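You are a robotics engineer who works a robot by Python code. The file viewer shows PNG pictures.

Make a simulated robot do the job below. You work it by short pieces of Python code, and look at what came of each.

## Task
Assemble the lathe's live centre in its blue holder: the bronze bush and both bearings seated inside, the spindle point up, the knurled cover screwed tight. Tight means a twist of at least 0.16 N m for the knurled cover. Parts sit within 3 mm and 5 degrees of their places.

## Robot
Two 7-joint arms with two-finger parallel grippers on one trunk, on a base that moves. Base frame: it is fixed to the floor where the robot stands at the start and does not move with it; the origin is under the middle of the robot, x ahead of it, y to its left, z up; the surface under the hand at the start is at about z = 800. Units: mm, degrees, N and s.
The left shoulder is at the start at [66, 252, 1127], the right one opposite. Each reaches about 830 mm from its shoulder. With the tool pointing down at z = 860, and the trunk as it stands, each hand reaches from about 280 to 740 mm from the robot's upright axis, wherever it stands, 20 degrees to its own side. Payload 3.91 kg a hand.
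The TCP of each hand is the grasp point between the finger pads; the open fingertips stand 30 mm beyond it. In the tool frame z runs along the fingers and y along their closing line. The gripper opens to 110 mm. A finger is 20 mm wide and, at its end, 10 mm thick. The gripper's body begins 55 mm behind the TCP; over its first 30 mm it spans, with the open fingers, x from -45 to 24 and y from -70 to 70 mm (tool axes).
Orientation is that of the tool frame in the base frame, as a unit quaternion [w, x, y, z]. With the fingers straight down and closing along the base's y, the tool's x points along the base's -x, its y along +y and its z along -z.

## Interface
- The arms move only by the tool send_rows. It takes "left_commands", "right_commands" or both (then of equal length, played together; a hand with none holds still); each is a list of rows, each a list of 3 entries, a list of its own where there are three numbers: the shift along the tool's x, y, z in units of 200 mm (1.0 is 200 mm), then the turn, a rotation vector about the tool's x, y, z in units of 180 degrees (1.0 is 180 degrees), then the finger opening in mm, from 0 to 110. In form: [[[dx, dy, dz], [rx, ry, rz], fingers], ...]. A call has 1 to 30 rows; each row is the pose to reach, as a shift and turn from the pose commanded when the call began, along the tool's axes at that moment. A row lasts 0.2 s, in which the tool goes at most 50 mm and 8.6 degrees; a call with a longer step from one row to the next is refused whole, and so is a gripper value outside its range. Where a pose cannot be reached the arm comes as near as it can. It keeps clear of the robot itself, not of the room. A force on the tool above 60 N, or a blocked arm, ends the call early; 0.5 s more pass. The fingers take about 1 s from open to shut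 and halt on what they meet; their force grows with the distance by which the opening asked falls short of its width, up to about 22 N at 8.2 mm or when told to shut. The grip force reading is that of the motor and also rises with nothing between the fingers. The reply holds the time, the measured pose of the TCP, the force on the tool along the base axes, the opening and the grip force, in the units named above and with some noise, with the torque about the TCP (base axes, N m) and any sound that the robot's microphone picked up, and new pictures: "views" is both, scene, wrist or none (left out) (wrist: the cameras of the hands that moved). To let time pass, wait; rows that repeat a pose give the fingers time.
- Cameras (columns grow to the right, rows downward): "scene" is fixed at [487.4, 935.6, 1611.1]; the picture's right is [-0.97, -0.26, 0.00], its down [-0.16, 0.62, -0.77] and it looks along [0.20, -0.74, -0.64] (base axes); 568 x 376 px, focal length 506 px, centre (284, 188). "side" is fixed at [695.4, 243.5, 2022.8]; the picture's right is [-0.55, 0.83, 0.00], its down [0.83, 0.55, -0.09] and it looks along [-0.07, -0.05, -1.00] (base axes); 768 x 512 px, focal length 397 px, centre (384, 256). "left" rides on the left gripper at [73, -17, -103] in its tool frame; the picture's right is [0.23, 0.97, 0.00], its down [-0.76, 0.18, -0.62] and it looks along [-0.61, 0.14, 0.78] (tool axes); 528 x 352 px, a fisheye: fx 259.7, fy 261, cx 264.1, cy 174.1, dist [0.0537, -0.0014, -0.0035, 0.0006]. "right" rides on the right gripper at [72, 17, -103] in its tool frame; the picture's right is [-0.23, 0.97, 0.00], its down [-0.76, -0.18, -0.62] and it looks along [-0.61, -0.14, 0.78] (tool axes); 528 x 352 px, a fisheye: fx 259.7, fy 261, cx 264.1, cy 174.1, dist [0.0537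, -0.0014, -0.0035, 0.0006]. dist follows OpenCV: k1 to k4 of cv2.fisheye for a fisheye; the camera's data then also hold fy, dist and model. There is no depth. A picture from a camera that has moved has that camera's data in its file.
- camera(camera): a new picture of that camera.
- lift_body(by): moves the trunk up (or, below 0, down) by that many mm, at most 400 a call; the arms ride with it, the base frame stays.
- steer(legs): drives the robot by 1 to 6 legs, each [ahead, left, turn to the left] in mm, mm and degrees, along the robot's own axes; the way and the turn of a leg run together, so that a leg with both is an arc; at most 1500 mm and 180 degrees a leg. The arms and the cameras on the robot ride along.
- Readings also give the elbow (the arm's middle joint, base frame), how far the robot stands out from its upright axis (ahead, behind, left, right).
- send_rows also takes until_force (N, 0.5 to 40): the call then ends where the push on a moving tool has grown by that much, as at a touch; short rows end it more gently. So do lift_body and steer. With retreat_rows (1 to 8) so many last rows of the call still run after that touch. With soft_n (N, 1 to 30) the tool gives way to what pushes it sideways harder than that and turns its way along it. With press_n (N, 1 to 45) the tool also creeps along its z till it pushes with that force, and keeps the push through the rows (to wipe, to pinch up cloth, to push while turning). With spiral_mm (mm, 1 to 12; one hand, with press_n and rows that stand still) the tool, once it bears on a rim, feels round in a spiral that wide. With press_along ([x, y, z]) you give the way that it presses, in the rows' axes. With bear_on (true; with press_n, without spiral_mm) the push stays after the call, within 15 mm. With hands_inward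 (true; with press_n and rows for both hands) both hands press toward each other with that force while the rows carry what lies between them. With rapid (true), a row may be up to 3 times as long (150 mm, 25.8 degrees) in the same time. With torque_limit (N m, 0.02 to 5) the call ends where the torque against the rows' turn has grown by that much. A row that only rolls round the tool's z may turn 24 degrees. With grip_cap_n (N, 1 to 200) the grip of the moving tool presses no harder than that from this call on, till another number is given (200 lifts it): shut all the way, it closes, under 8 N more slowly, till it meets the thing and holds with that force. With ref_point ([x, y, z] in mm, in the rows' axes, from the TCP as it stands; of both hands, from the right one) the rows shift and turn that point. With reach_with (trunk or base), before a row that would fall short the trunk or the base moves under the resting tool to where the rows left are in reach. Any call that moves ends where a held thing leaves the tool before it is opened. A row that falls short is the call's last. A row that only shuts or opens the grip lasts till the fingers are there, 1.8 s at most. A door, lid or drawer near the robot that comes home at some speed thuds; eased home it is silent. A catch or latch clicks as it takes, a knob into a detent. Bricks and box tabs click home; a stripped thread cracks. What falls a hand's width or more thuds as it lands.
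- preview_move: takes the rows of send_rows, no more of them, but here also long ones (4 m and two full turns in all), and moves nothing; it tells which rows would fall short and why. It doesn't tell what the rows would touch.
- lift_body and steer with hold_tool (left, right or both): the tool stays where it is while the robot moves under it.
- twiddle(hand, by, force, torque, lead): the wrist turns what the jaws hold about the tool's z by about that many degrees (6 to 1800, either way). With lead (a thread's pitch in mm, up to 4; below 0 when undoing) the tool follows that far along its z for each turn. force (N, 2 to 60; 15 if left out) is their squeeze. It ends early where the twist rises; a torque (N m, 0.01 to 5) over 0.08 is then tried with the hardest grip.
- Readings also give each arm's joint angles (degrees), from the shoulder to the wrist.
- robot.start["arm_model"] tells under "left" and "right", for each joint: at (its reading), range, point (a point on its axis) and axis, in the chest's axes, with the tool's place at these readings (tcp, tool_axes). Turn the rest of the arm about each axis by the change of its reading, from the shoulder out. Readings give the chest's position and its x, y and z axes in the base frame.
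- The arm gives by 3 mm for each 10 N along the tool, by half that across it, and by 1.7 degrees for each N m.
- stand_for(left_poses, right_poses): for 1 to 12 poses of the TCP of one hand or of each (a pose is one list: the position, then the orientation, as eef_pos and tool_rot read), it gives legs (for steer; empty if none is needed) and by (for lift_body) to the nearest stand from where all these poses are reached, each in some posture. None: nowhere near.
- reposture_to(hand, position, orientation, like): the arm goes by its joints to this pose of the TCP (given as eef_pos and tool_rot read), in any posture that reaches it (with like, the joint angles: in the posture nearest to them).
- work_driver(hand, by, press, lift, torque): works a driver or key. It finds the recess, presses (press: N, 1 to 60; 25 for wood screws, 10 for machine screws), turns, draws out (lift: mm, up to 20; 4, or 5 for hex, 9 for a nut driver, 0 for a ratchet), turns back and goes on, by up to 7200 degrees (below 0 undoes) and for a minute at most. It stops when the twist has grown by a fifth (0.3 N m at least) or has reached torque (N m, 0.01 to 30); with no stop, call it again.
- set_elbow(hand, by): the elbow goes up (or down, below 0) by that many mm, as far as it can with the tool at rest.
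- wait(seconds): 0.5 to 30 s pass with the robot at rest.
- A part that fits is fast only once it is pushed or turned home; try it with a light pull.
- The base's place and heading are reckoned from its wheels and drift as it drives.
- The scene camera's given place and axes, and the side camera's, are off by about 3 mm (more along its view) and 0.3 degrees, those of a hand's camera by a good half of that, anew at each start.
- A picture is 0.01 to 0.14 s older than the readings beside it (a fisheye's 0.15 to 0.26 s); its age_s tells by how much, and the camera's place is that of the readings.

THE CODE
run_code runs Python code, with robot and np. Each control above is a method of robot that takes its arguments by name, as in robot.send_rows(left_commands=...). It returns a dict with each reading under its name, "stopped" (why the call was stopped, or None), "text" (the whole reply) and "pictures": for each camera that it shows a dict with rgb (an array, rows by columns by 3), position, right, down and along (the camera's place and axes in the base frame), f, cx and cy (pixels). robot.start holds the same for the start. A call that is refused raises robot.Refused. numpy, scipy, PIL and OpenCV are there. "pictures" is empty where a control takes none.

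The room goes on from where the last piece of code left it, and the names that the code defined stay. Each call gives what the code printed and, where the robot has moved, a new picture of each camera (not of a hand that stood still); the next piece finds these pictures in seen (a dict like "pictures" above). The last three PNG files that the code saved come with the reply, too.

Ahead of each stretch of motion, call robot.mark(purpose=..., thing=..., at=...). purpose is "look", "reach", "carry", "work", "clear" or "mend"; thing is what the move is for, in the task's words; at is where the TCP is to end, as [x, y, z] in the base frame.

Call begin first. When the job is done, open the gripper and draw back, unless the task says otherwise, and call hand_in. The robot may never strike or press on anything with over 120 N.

Request:
begin()

```text
The code runs in /workdir/runs/start0.
time: 0.0
left_eef_pos: [318.7, 294.0, 1158.3]
left_tool_rot: [0.0, 0.0, 1.0, 0.0]
left_ft_force: [-0.9, -0.2, -0.4]
left_ft_torque: [0.04, 0.01, 0.0]
left_gripper_width: 110.2
left_gripper_force: 0.0
left_joint angles: [17.5, 121.0, 44.2, 127.4, 133.2, -93.4, 53.9]
left_elbow: [120.3, 526.2, 1311.7]
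right_eef_pos: [495.7, -46.3, 1177.6]
right_tool_rot: [0.001, 0.0, 1.0, 0.0]
right_ft_force: [0.1, 0.1, -0.3]
right_ft_torque: [-0.01, -0.01, 0.04]
right_gripper_width: 109.8
right_gripper_force: 0.0
right_joint angles: [135.8, 13.1, -73.1, 78.3, -75.7, 113.5, -109.2]
right_elbow: [374.4, -301.7, 1237.6]
trunk travel left (down, up): [-391.0, 123.0]
robot x, y, heading: [0.1, 2.5, -0.0]
stands out: [543.0, 294.0, 604.0, 374.0]
chest position: [48.0, 0.7, 1136.5]
chest axes: [[0.8862, 0.0, -0.4634], [0.0, 1.0, 0.0], [0.4634, 0.0, 0.8862]]
at 0 s; pictures: scene, right, left, side
```

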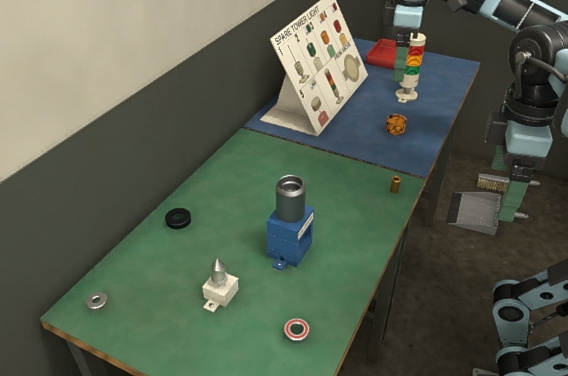

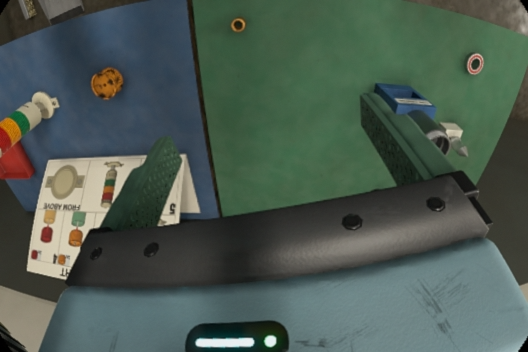

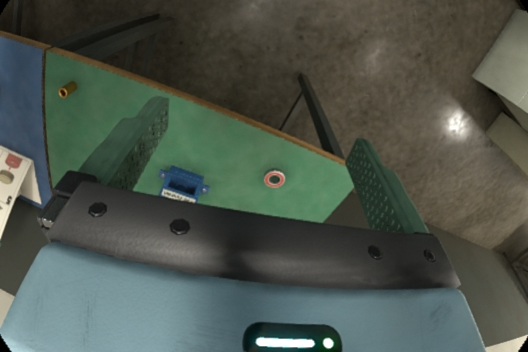

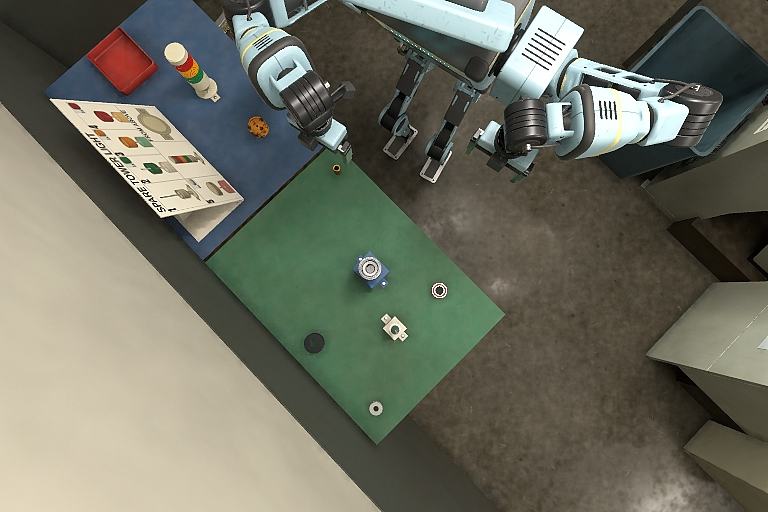

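```python
import cv2, json
from PIL import Image
S=robot.start
print({k:(v if k not in('pictures','text') else '...') for k,v in S.items()})
for k,p in S['pictures'].items():
    print(k,{a:(b if a!='rgb' else b.shape) for a,b in p.items()})
def crop(p,box,sc,name):
    im=Image.fromarray(p['rgb'] if isinstance(p,dict) else p).crop(box)
    im=im.resize((im.width*sc,im.height*sc),Image.BICUBIC); im.save(name)
crop(S['pictures']['scene'],(60,150,430,370),4,'a.png')
crop(S['pictures']['side'],(280,140,480,440),5,'b.png')
crop(S['pictures']['right'],(330,30,528,200),6,'c.png')
```

```text
{'stopped': None, 'text': '...', 'time': 0.0, 'left_eef_pos': [318.7, 294.0, 1158.3], 'left_tool_rot': [0.0, 0.0, 1.0, 0.0], 'left_ft_force': [-0.9, -0.2, -0.4], 'left_ft_torque': [0.04, 0.01, 0.0], 'left_gripper_width': 110.2, 'left_gripper_force': 0.0, 'left_joint angles': [17.5, 121.0, 44.2, 127.4, 133.2, -93.4, 53.9], 'left_elbow': [120.3, 526.2, 1311.7], 'right_eef_pos': [495.7, -46.3, 1177.6], 'right_tool_rot': [0.001, 0.0, 1.0, 0.0], 'right_ft_force': [0.1, 0.1, -0.3], 'right_ft_torque': [-0.01, -0.01, 0.04], 'right_gripper_width': 109.8, 'right_gripper_force': 0.0, 'right_joint angles': [135.8, 13.1, -73.1, 78.3, -75.7, 113.5, -109.2], 'right_elbow': [374.4, -301.7, 1237.6], 'trunk travel left (down, up)': [-391.0, 123.0], 'robot x, y, heading': [0.1, 2.5, -0.0], 'stands out': [543.0, 294.0, 604.0, 374.0], 'chest position': [48.0, 0.7, 1136.5], 'chest axes': [[0.8862, 0.0, -0.4634], [0.0, 1.0, 0.0], [0.4634, 0.0, 0.8862]], 'pictures': '...', 'arm_model': {'left': {'at': [17.48, 120.96, 44.21, 127.43, 133.17, -93.39, 53.94], 'range': [[-66.0, 170.0], [-23.0, 147.0], [-147.0, 147.0], [2.0, 144.0], [-164.0, 164.0], [-115.0, 115.0], [-172.0, 172.0]], 'point': [[20.0, 182.0, 0.0], [20.0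, 252.0, 0.0], [4.6, 337.6, 49.0], [-16.3, 526.6, 186.9], [37.8, 461.3, 244.9], [141.0, 292.9, 312.9], [166.6, 292.9, 264.2]], 'axis': [[0.0, -1.0, 0.0], [0.9538, 0.0, 0.3003], [0.1545, -0.8575, -0.4908], [0.8497, 0.3688, -0.3768], [-0.4943, 0.806, -0.3256], [-0.7153, -0.59, -0.3746], [-0.4639, -0.0001, 0.8859]], 'slides': [False, False, False, False, False, False, False], 'tcp': [229.2, 292.9, 144.6], 'tool_axes': [[-0.8859, -0.0016, -0.4639], [-0.0014, 1.0, -0.0007], [0.4639, 0.0001, -0.8859]]}, 'right': {'at': [135.75, 13.11, -73.07, 78.29, -75.71, 113.49, -109.18], 'range': [[-66.0, 170.0], [-23.0, 147.0], [-147.0, 147.0], [2.0, 144.0], [-164.0, 164.0], [-115.0, 115.0], [-172.0, 172.0]], 'point': [[20.0, -182.0, 0.0], [20.0, -252.0, 0.0], [87.9, -274.6, 69.7], [244.4, -299.5, 242.9], [272.8, -226.7, 309.7], [289.9, -45.7, 412.6], [315.4, -45.7, 363.9]], 'axis': [[0.0, -1.0, 0.0], [0.7163, 0.0, -0.6978], [0.6796, -0.2268, 0.6977], [-0.7314, -0.2836, 0.6202], [0.0819, 0.8663, 0.4927], [-0.8366, 0.3284, -0.4385], [0.4642, -0.0001, -0.8857]], 'slides': [False, False, False, False, False, False, False], 'tcp': [378.1, -45.8, 244.3], 'tool_axes': [[-0.8857, 0.0, -0.4642], [0.0, 1.0, -0.0001], [0.4642, -0.0001, -0.8857]]}}}
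scene {'position': array([ 487.4,  935.6, 1611.1]), 'right': array([-0.9662, -0.2579,  0.    ]), 'down': array([-0.1644,  0.6161, -0.7703]), 'along': array([ 0.1986, -0.7442, -0.6377]), 'f': 506.0, 'cx': 284.0, 'cy': 188.0, 'age_s': 0.096, 'rgb': (376, 568, 3)}
right {'position': array([ 424.1,  -29. , 1280.4]), 'right': array([2.272e-01, 9.739e-01, 6.000e-04]), 'down': array([ 0.7608, -0.1779,  0.6242]), 'along': array([ 0.608 , -0.1414, -0.7813]), 'f': 259.7, 'cx': 264.1, 'cy': 174.1, 'fy': 261.0, 'dist': array([ 0.0537, -0.0014, -0.0035,  0.0006]), 'model': 'fisheye', 'age_s': 0.183, 'rgb': (352, 528, 3)}
left {'position': array([ 245.8,  276.6, 1262.1]), 'right': array([-2.292e-01,  9.734e-01, -9.000e-04]), 'down': array([0.7611, 0.1798, 0.6232]), 'along': array([ 0.6068,  0.1422, -0.7821]), 'f': 259.7, 'cx': 264.1, 'cy': 174.1, 'fy': 261.0, 'dist': array([ 0.0537, -0.0014, -0.0035,  0.0006]), 'model': 'fisheye', 'age_s': 0.201, 'rgb': (352, 528, 3)}
side {'position': array([ 695.4,  243.5, 2022.8]), 'right': array([-0.5521,  0.8338,  0.    ]), 'down': array([ 0.8307,  0.5501, -0.0855]), 'along': array([-0.0713, -0.0472, -0.9963]), 'f': 397.3, 'cx': 384.0, 'cy': 256.0, 'age_s': 0.11, 'rgb': (512, 768, 3)}
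at 0 s; pictures: a.png, b.png, c.png
```

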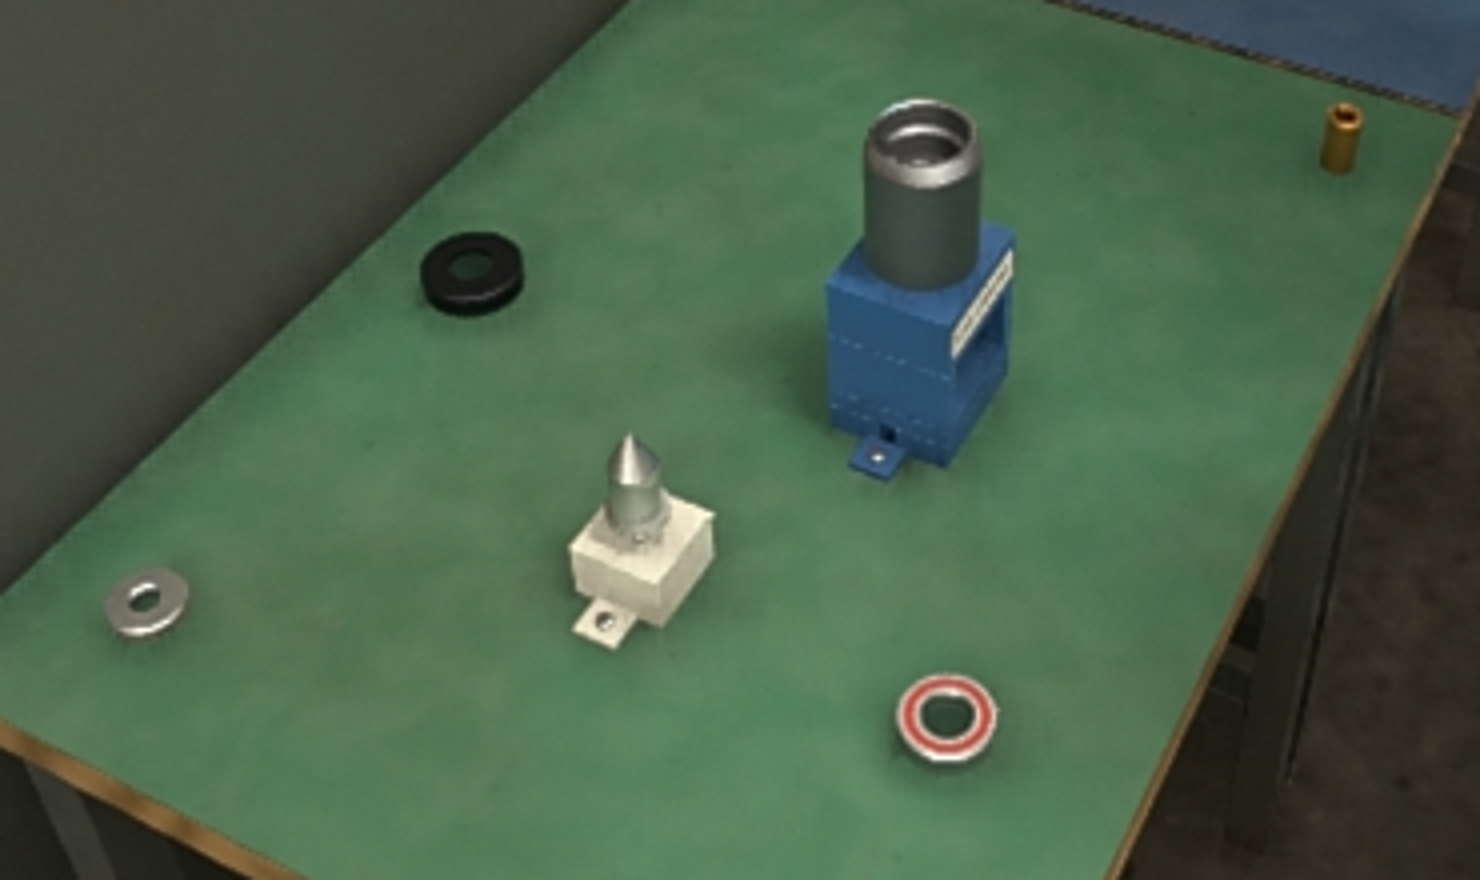

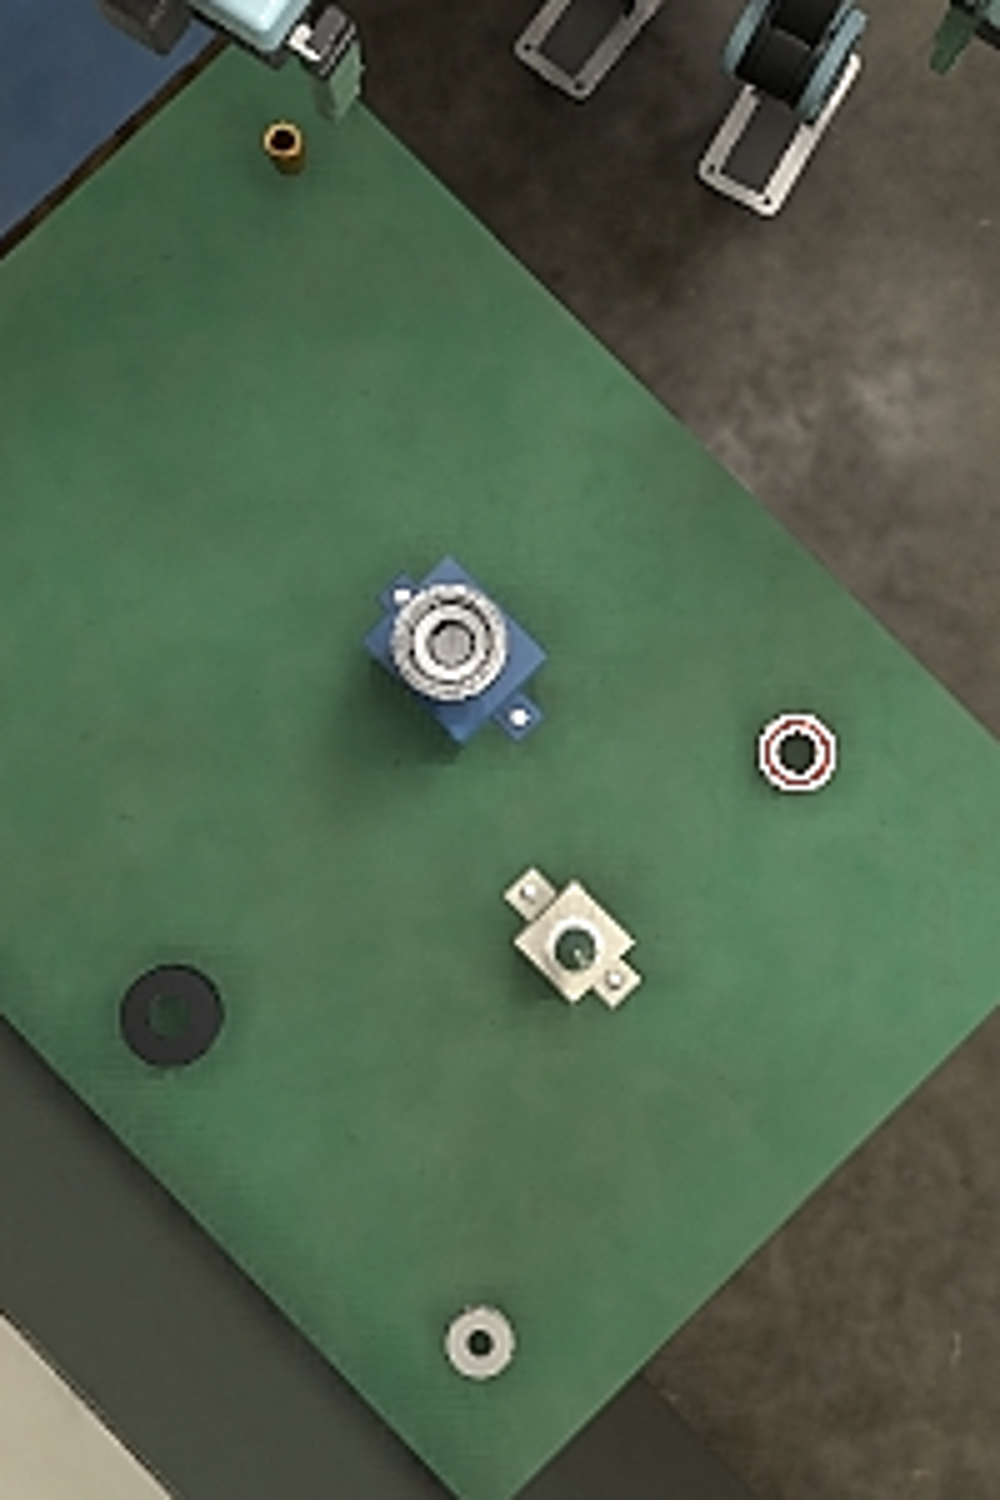

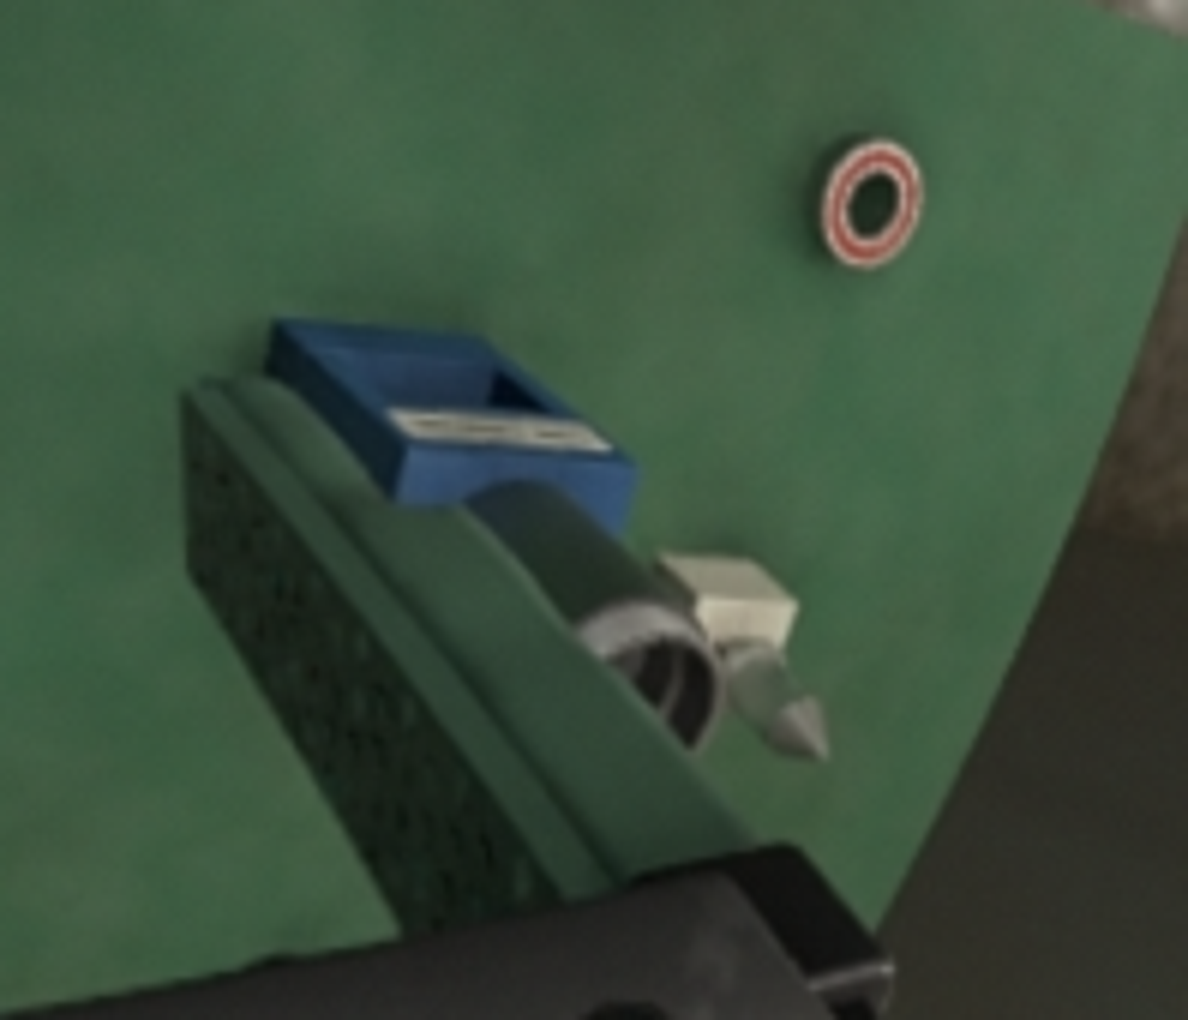

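```python
def avg(cam,n=8):
    ps=[robot.camera(camera=cam)['pictures'][cam] for i in range(n)]
    p=dict(ps[-1]); p['f32']=np.mean([q['rgb'].astype(np.float32) for q in ps],0); p['rgb']=np.clip(p['f32']+.5,0,255).astype(np.uint8)
    for k in ('position','right','down','along'): p[k]=np.mean([q[k] for q in ps],0)
    return p
A={c:avg(c) for c in ('scene','side','left','right')}
def ray(p,u,v):
    if p.get('model')=='fisheye':
        K=np.array([[p['f'],0,p['cx']],[0,p['fy'],p['cy']],[0,0,1]])
        x,y=cv2.fisheye.undistortPoints(np.array([[[u,v]]],float),K,np.array(p['dist'],float))[0,0]
    else: x,y=(u-p['cx'])/p['f'],(v-p['cy'])/p['f']
    d=x*np.array(p['right'])+y*np.array(p['down'])+np.array(p['along']); return d/np.linalg.norm(d)
def proj(p,P):
    P=np.atleast_2d(np.array(P,float))-p['position']
    x,y,z=P@p['right'],P@p['down'],P@p['along']
    if p.get('model')=='fisheye':
        r=np.hypot(x,y); th=np.arctan2(r,z); k=p['dist']
        td=th*(1+k[0]*th**2+k[1]*th**4+k[2]*th**6+k[3]*th**8)
        return np.c_[p['cx']+p['f']*td*x/(r+1e-12),p['cy']+p['fy']*td*y/(r+1e-12)]
    return np.c_[p['cx']+p['f']*x/z,p['cy']+p['f']*y/z]
def onz(p,u,v,z):
    d=ray(p,u,v); return p['position']+d*(z-p['position'][2])/d[2]
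def tri(obs):
    M=np.zeros((3,3));b=np.zeros(3)
    for p,u,v in obs:
        d=ray(p,u,v);Q=np.eye(3)-np.outer(d,d);M+=Q;b+=Q@p['position']
    X=np.linalg.solve(M,b)
    return X.round(1),[(proj(p,X)[0]-[u,v]).round(1) for p,u,v in obs]
def tile(p,cs,h,sc):
    out=[]
    for (u,v) in cs:
        im=Image.fromarray(p['rgb']).crop((u-h,v-h,u+h,v+h)).resize((2*h*sc,2*h*sc),Image.LANCZOS)
        out.append(np.array(im))
    return out
t=tile(A['scene'],[(396,184),(96,301),(296,330),(220,275),(178,218),(290,195)],25,10)
Image.fromarray(np.vstack([np.hstack(t[:3]),np.hstack(t[3:])])).save('a.png')
t=tile(A['side'],[(337,169),(376,408),(439,290),(395,329),(314,343),(370,268)],16,16)
Image.fromarray(np.vstack([np.hstack(t[:3]),np.hstack(t[3:])])).save('b.png')
crop(A['left'],(40,60,320,220),5,'c.png')
print(robot.camera(camera='scene')['time'])
```

```text
Traceback (most recent call last):
  File "code2", line 41, in <module>
    print(robot.camera(camera='scene')['time'])
          ~~~~~~~~~~~~~~~~~~~~~~~~~~~~^^^^^^^^
KeyError: 'time'
at 0 s; pictures: a.png, b.png, c.png
```

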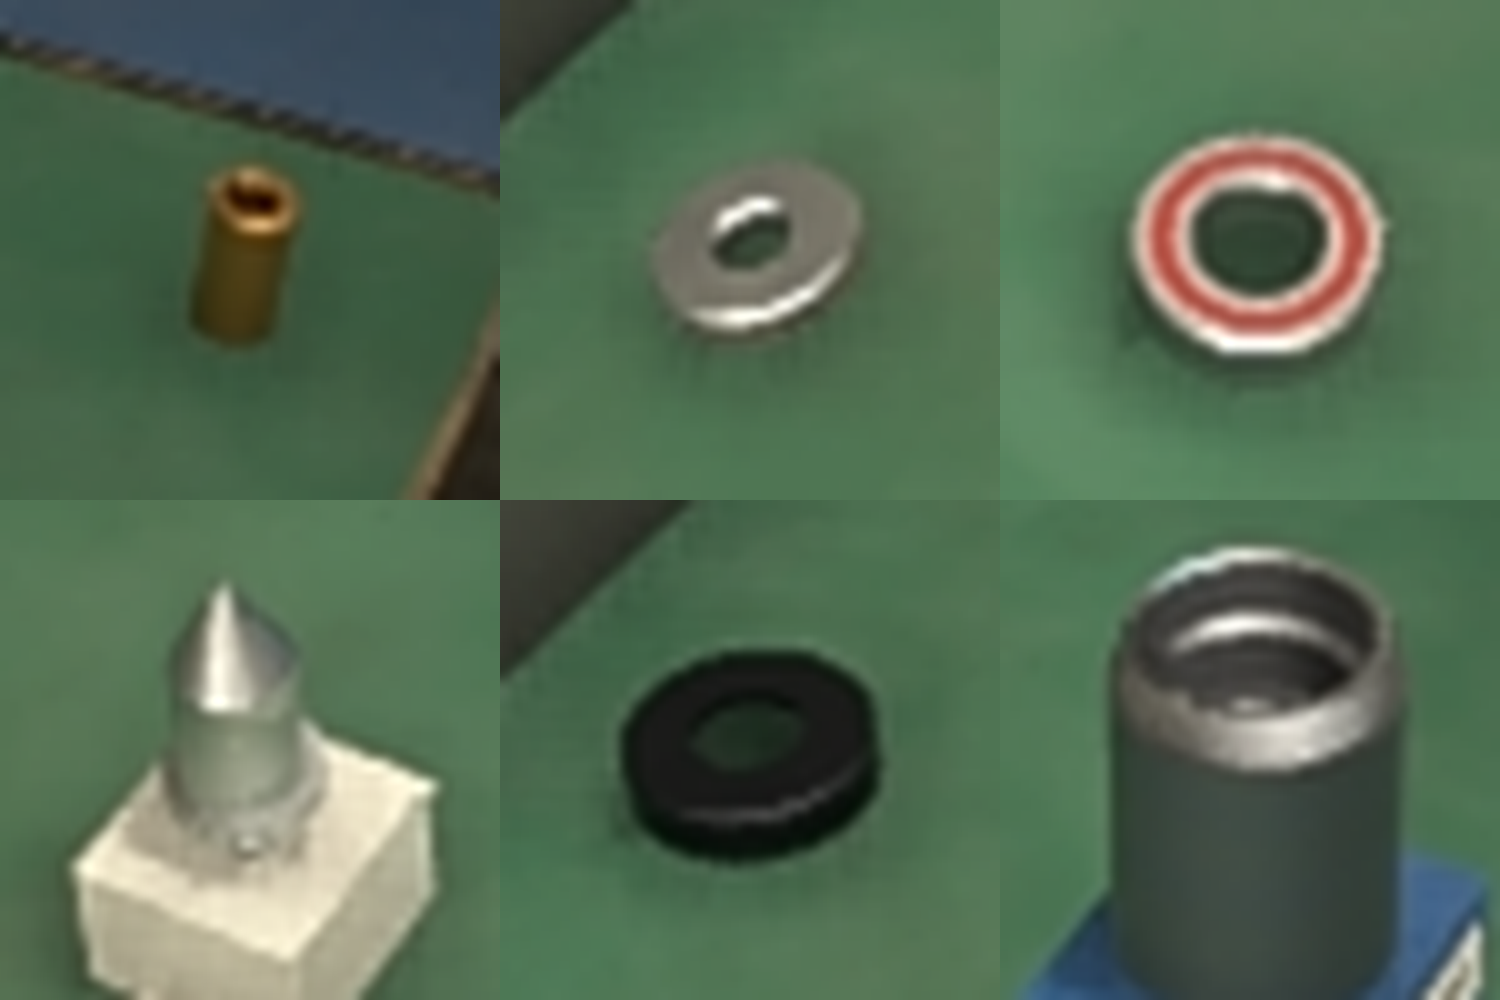

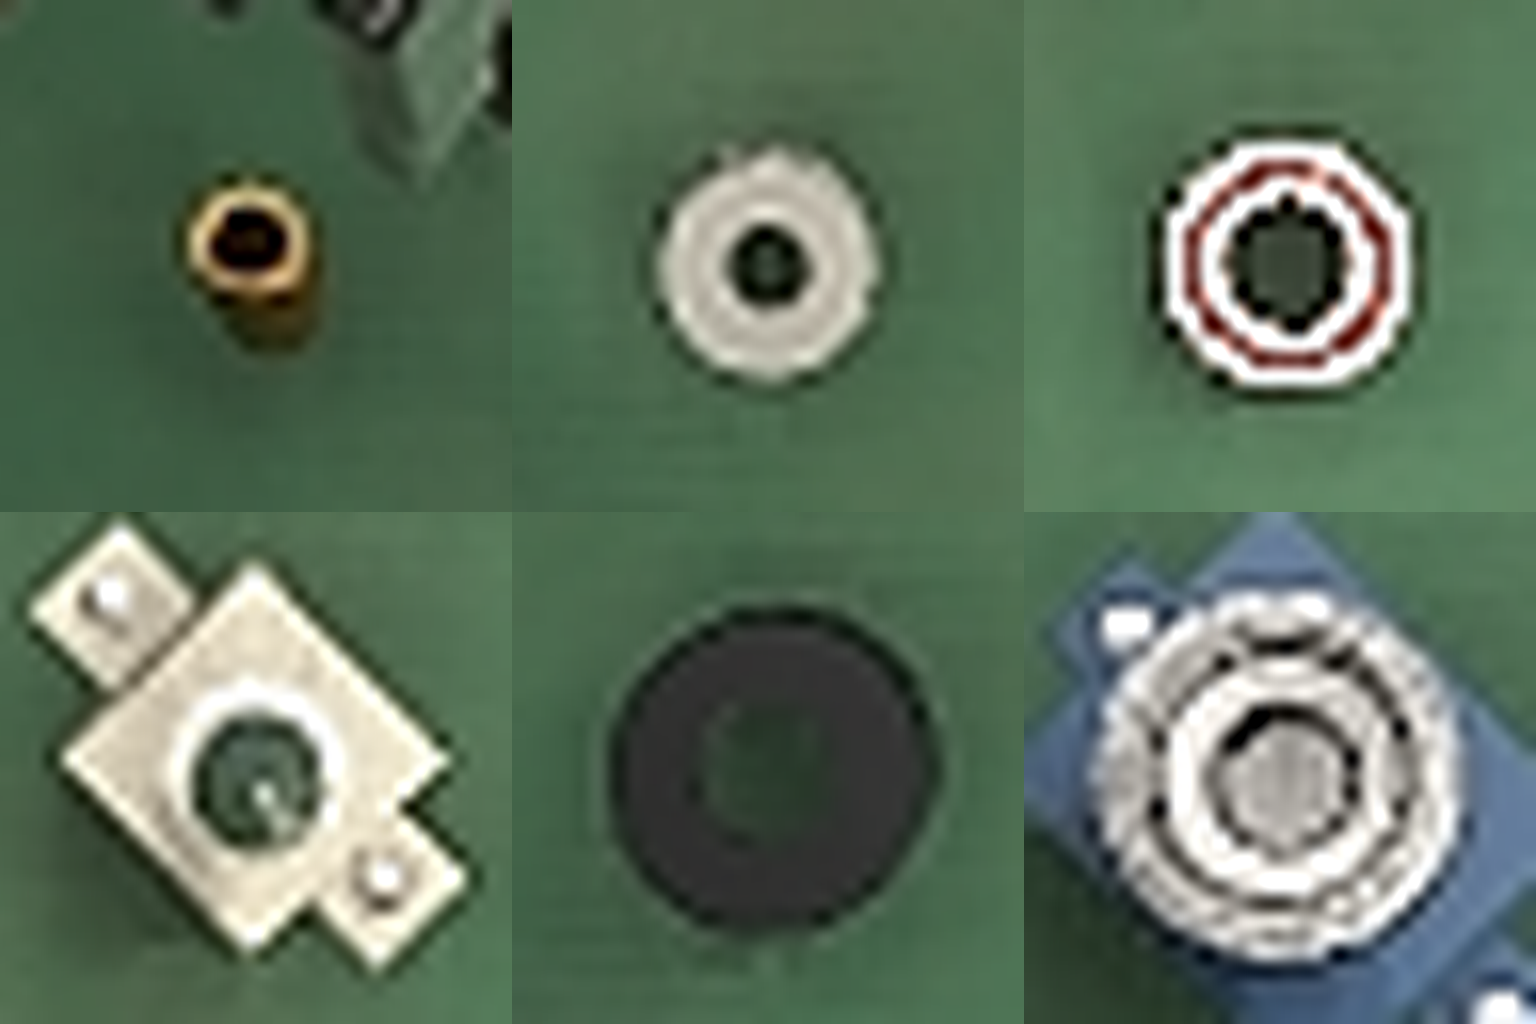

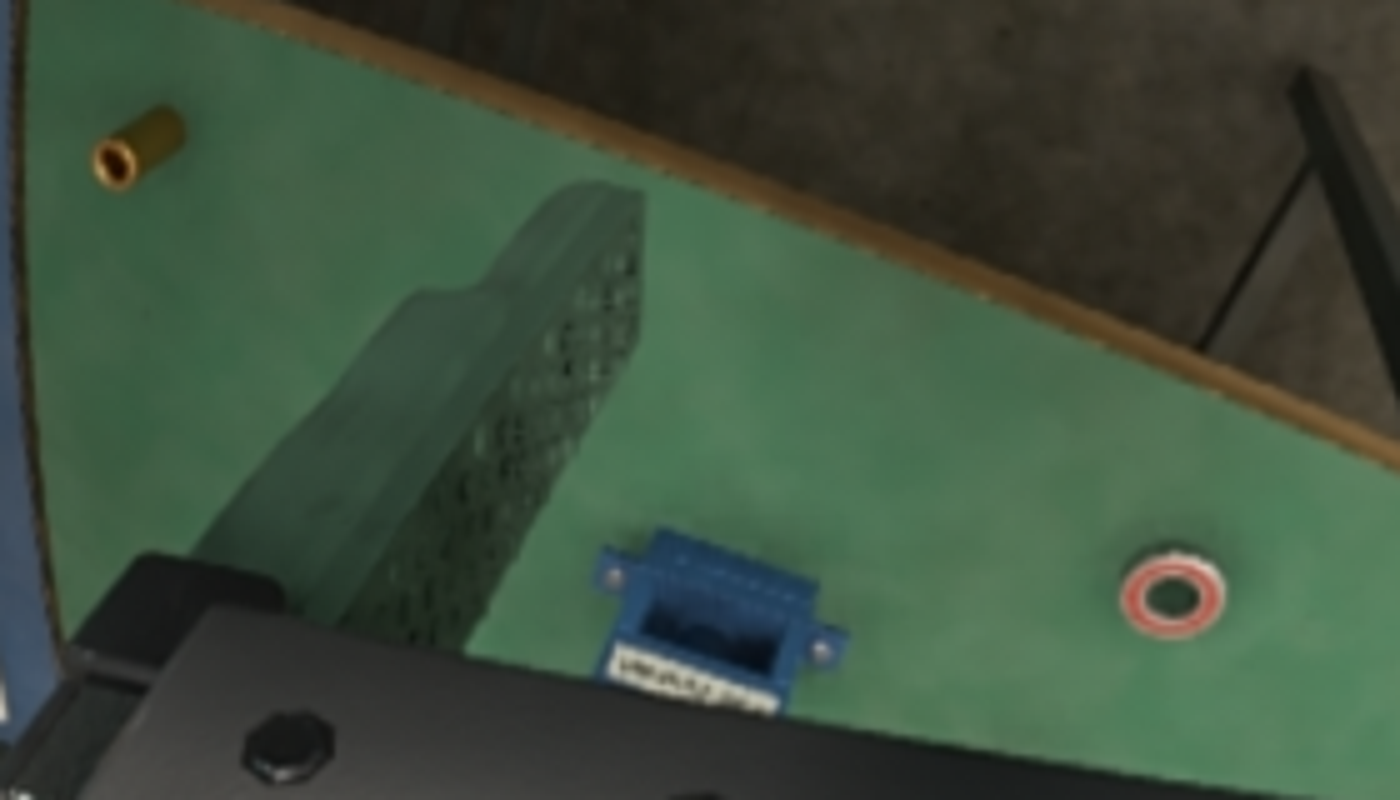

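```python
sc,sd,L0,R0=A['scene'],A['side'],A['left'],A['right']
def s_(c,x,y): return (sc,c[0]-25+(x%500)/10,c[1]-25+(y%500)/10)
def d_(c,x,y): return (sd,c[0]-16+(x%512)/16,c[1]-16+(y%512)/16)
def l_(x,y): return (L0,40+x/5,60+y/5)
def r_(x,y): return (R0,330+x/6,30+y/6)
print('bush top',tri([s_((396,184),252,198),d_((337,169),249,240)]),tri([s_((396,184),252,198),d_((337,169),249,240),l_(115,165)]))
print('bush bottom',tri([s_((396,184),232,320),d_((337,169),272,300),l_(165,130)]))
print('thrust',tri([s_((96,301),755,237),d_((376,408),768,266)]))
print('ball',tri([s_((296,330),1257,238),d_((439,290),1289,264)]),tri([s_((296,330),1257,238),d_((439,290),1289,264),l_(1172,598),r_(874,205)]))
print('tip',tri([s_((220,275),225,578),d_((395,329),265,797),r_(828,762)]))
print('cover',tri([s_((178,218),748,733),d_((314,343),773,771)]))
print('housing',tri([s_((290,195),1255,640),d_((370,268),1277,775)]))
print('stand top corners',tri([s_((220,275),297,963),d_((395,329),450,760)]),tri([s_((220,275),73,868),d_((395,329),252,957)]),tri([s_((220,275),440,785),d_((395,329),254,560)]))
print('table corner',tri([(sc,41,318),(sd,377,444)]))
for uv in [(377,444),(505,315),(206,261),(326,147)]: print(onz(sd,*uv,800).round())
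crop(A['scene'],(255,165,325,275),10,'a.png')
crop(A['scene'],(190,250,250,320),14,'b.png')
crop(A['right'],(215,5,265,45),16,'c.png')
```

```text
bush top (array([468. , -83.4, 830.3]), [array([ 1.5, -0.2]), array([-0.5,  1.1])]) (array([468.2, -84.2, 832.8]), [array([ 1.6, -1.1]), array([-0.8,  0.8]), array([ 1.7, -0.3])])
bush bottom (array([468.1, -84.5, 794.1]), [array([ 1.5, -1.4]), array([-0.8,  0.7]), array([ 2.1, -0.5])])
thrust (array([1006.2,  420.1,  800.3]), [array([1.8, 0.1]), array([-0.1,  1.2])])
ball (array([605.9, 386.6, 804.9]), [array([ 1.8, -0. ]), array([-0.3,  1. ])]) (array([605. , 387.6, 810.3]), [array([ 2.2, -1.2]), array([0.4, 1. ]), array([ 1.3, -0.3]), array([-1.3,  1.1])])
tip (array([773.9, 336.3, 900.6]), [array([ 1.8, -0.5]), array([0.6, 1.3]), array([-0.8,  0.3])])
cover (array([948.5, 157.6, 804.1]), [array([1.7, 0.1]), array([-0.3,  1.3])])
housing (array([671.8, 182. , 979.3]), [array([ 1.7, -0. ]), array([-0.4,  1.2])])
stand top corners (array([755.3, 364.9, 825.5]), [array([1.6, 0. ]), array([-0.2,  1. ])]) (array([805.9, 354.2, 825.3]), [array([1.6, 0. ]), array([-0.2,  1.1])]) (array([744.2, 314.1, 823.3]), [array([1.3, 0. ]), array([-0.2,  0.8])])
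table corner (array([1092.6,  481.1,  790.9]), [array([2. , 0.1]), array([-0.1,  1.3])])
[1086.  478.  800.]
[555. 593. 800.]
[ 924. -264.  800.]
[ 421. -159.  800.]
at 0 s; pictures: a.png, b.png, c.png
```

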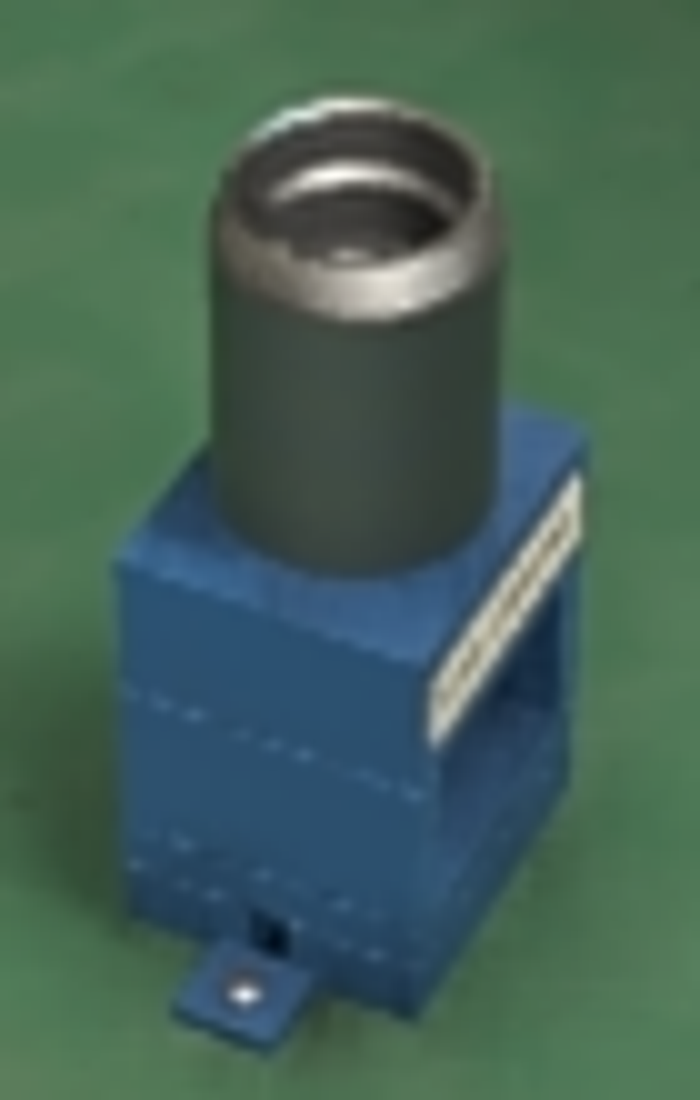

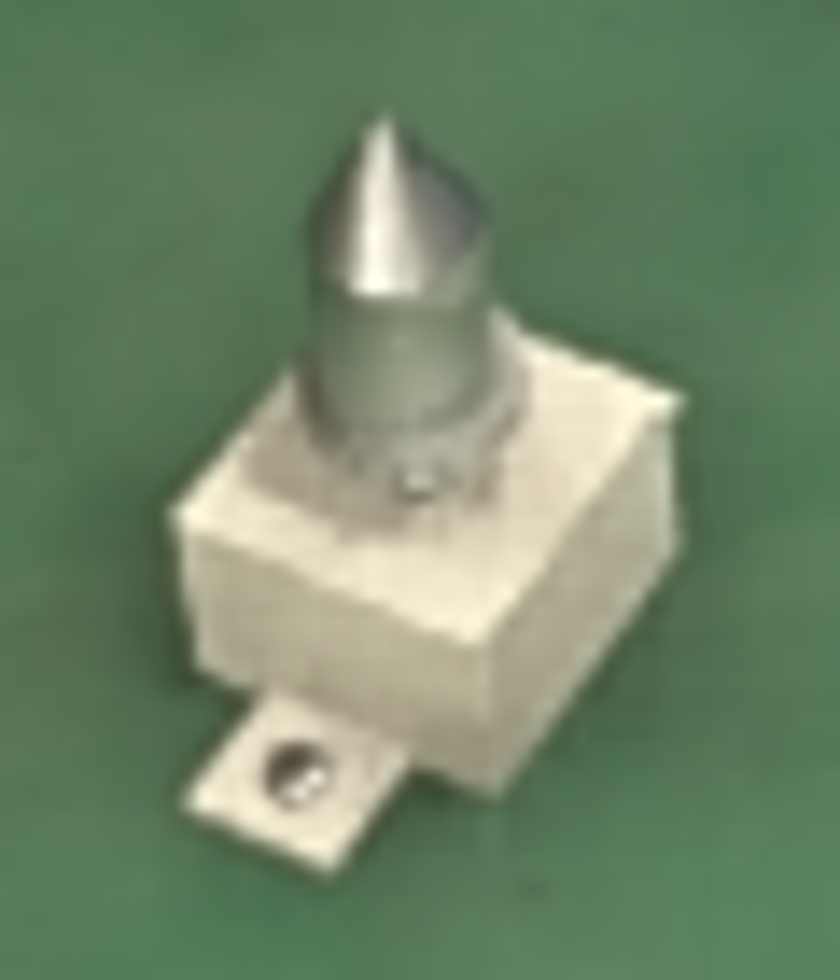

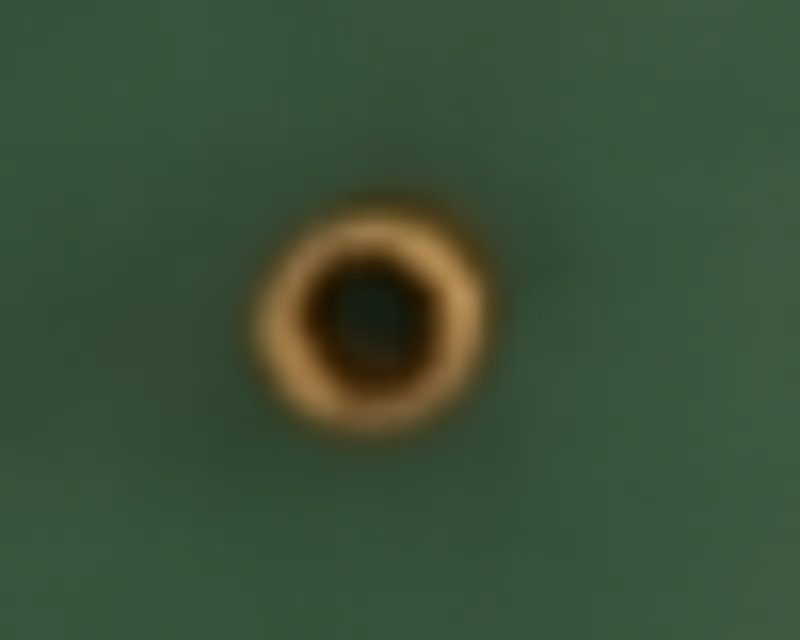

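```python
from scipy.spatial.transform import Rotation as Ro, Slerp
def Rq(q): return Ro.from_quat([q[1],q[2],q[3],q[0]])
def qR(R): q=R.as_quat(); return [float(q[3]),float(q[0]),float(q[1]),float(q[2])]
def down(yaw): return Ro.from_euler('z',yaw,degrees=True)*Rq([0,0,1,0])
def pose(p,yaw): return [float(x) for x in p]+qR(down(yaw))
for uv in [(398,160),(434,183),(384,150),(421,175)]: print(onz(sd,*uv,30).round())
for nm,l,r in [('all',[pose([1006,420,832],0),pose([774,336,880],0),pose([605,387,832],0),pose([672,182,1010],-20),pose([672,182,1120],-20)],[pose([468,-84,860],0),pose([948,158,832],10),pose([672,182,1010],10),pose([672,182,1100],10)]),
  ('thrust',[pose([1006,420,832],0)],None),('cover',None,[pose([948,158,832],10)]),('coverL',[pose([948,158,832],-20)],None)]:
    kw={}
    if l: kw['left_poses']=l
    if r: kw['right_poses']=r
    print(nm,robot.stand_for(**kw)['text'])
crop(A['side'],(200,0,740,220),3,'a.png')
crop(A['scene'],(380,0,568,376),3,'b.png')
```

```text
[100. -64.  30.]
[ 99. 155.  30.]
[  96. -154.   30.]
[101.  77.  30.]
all legs: None
by: None
thrust legs: [[375.0, 225.0, 0.0], [0.0, 0.0, -15.0]]
by: 0.0
cover legs: [[375.0, 300.0, 0.0]]
by: -100.0
coverL legs: [[375.0, 225.0, 0.0], [0.0, 0.0, -15.0]]
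by: -100.0
at 0 s; pictures: scene, side, a.png, b.png
```

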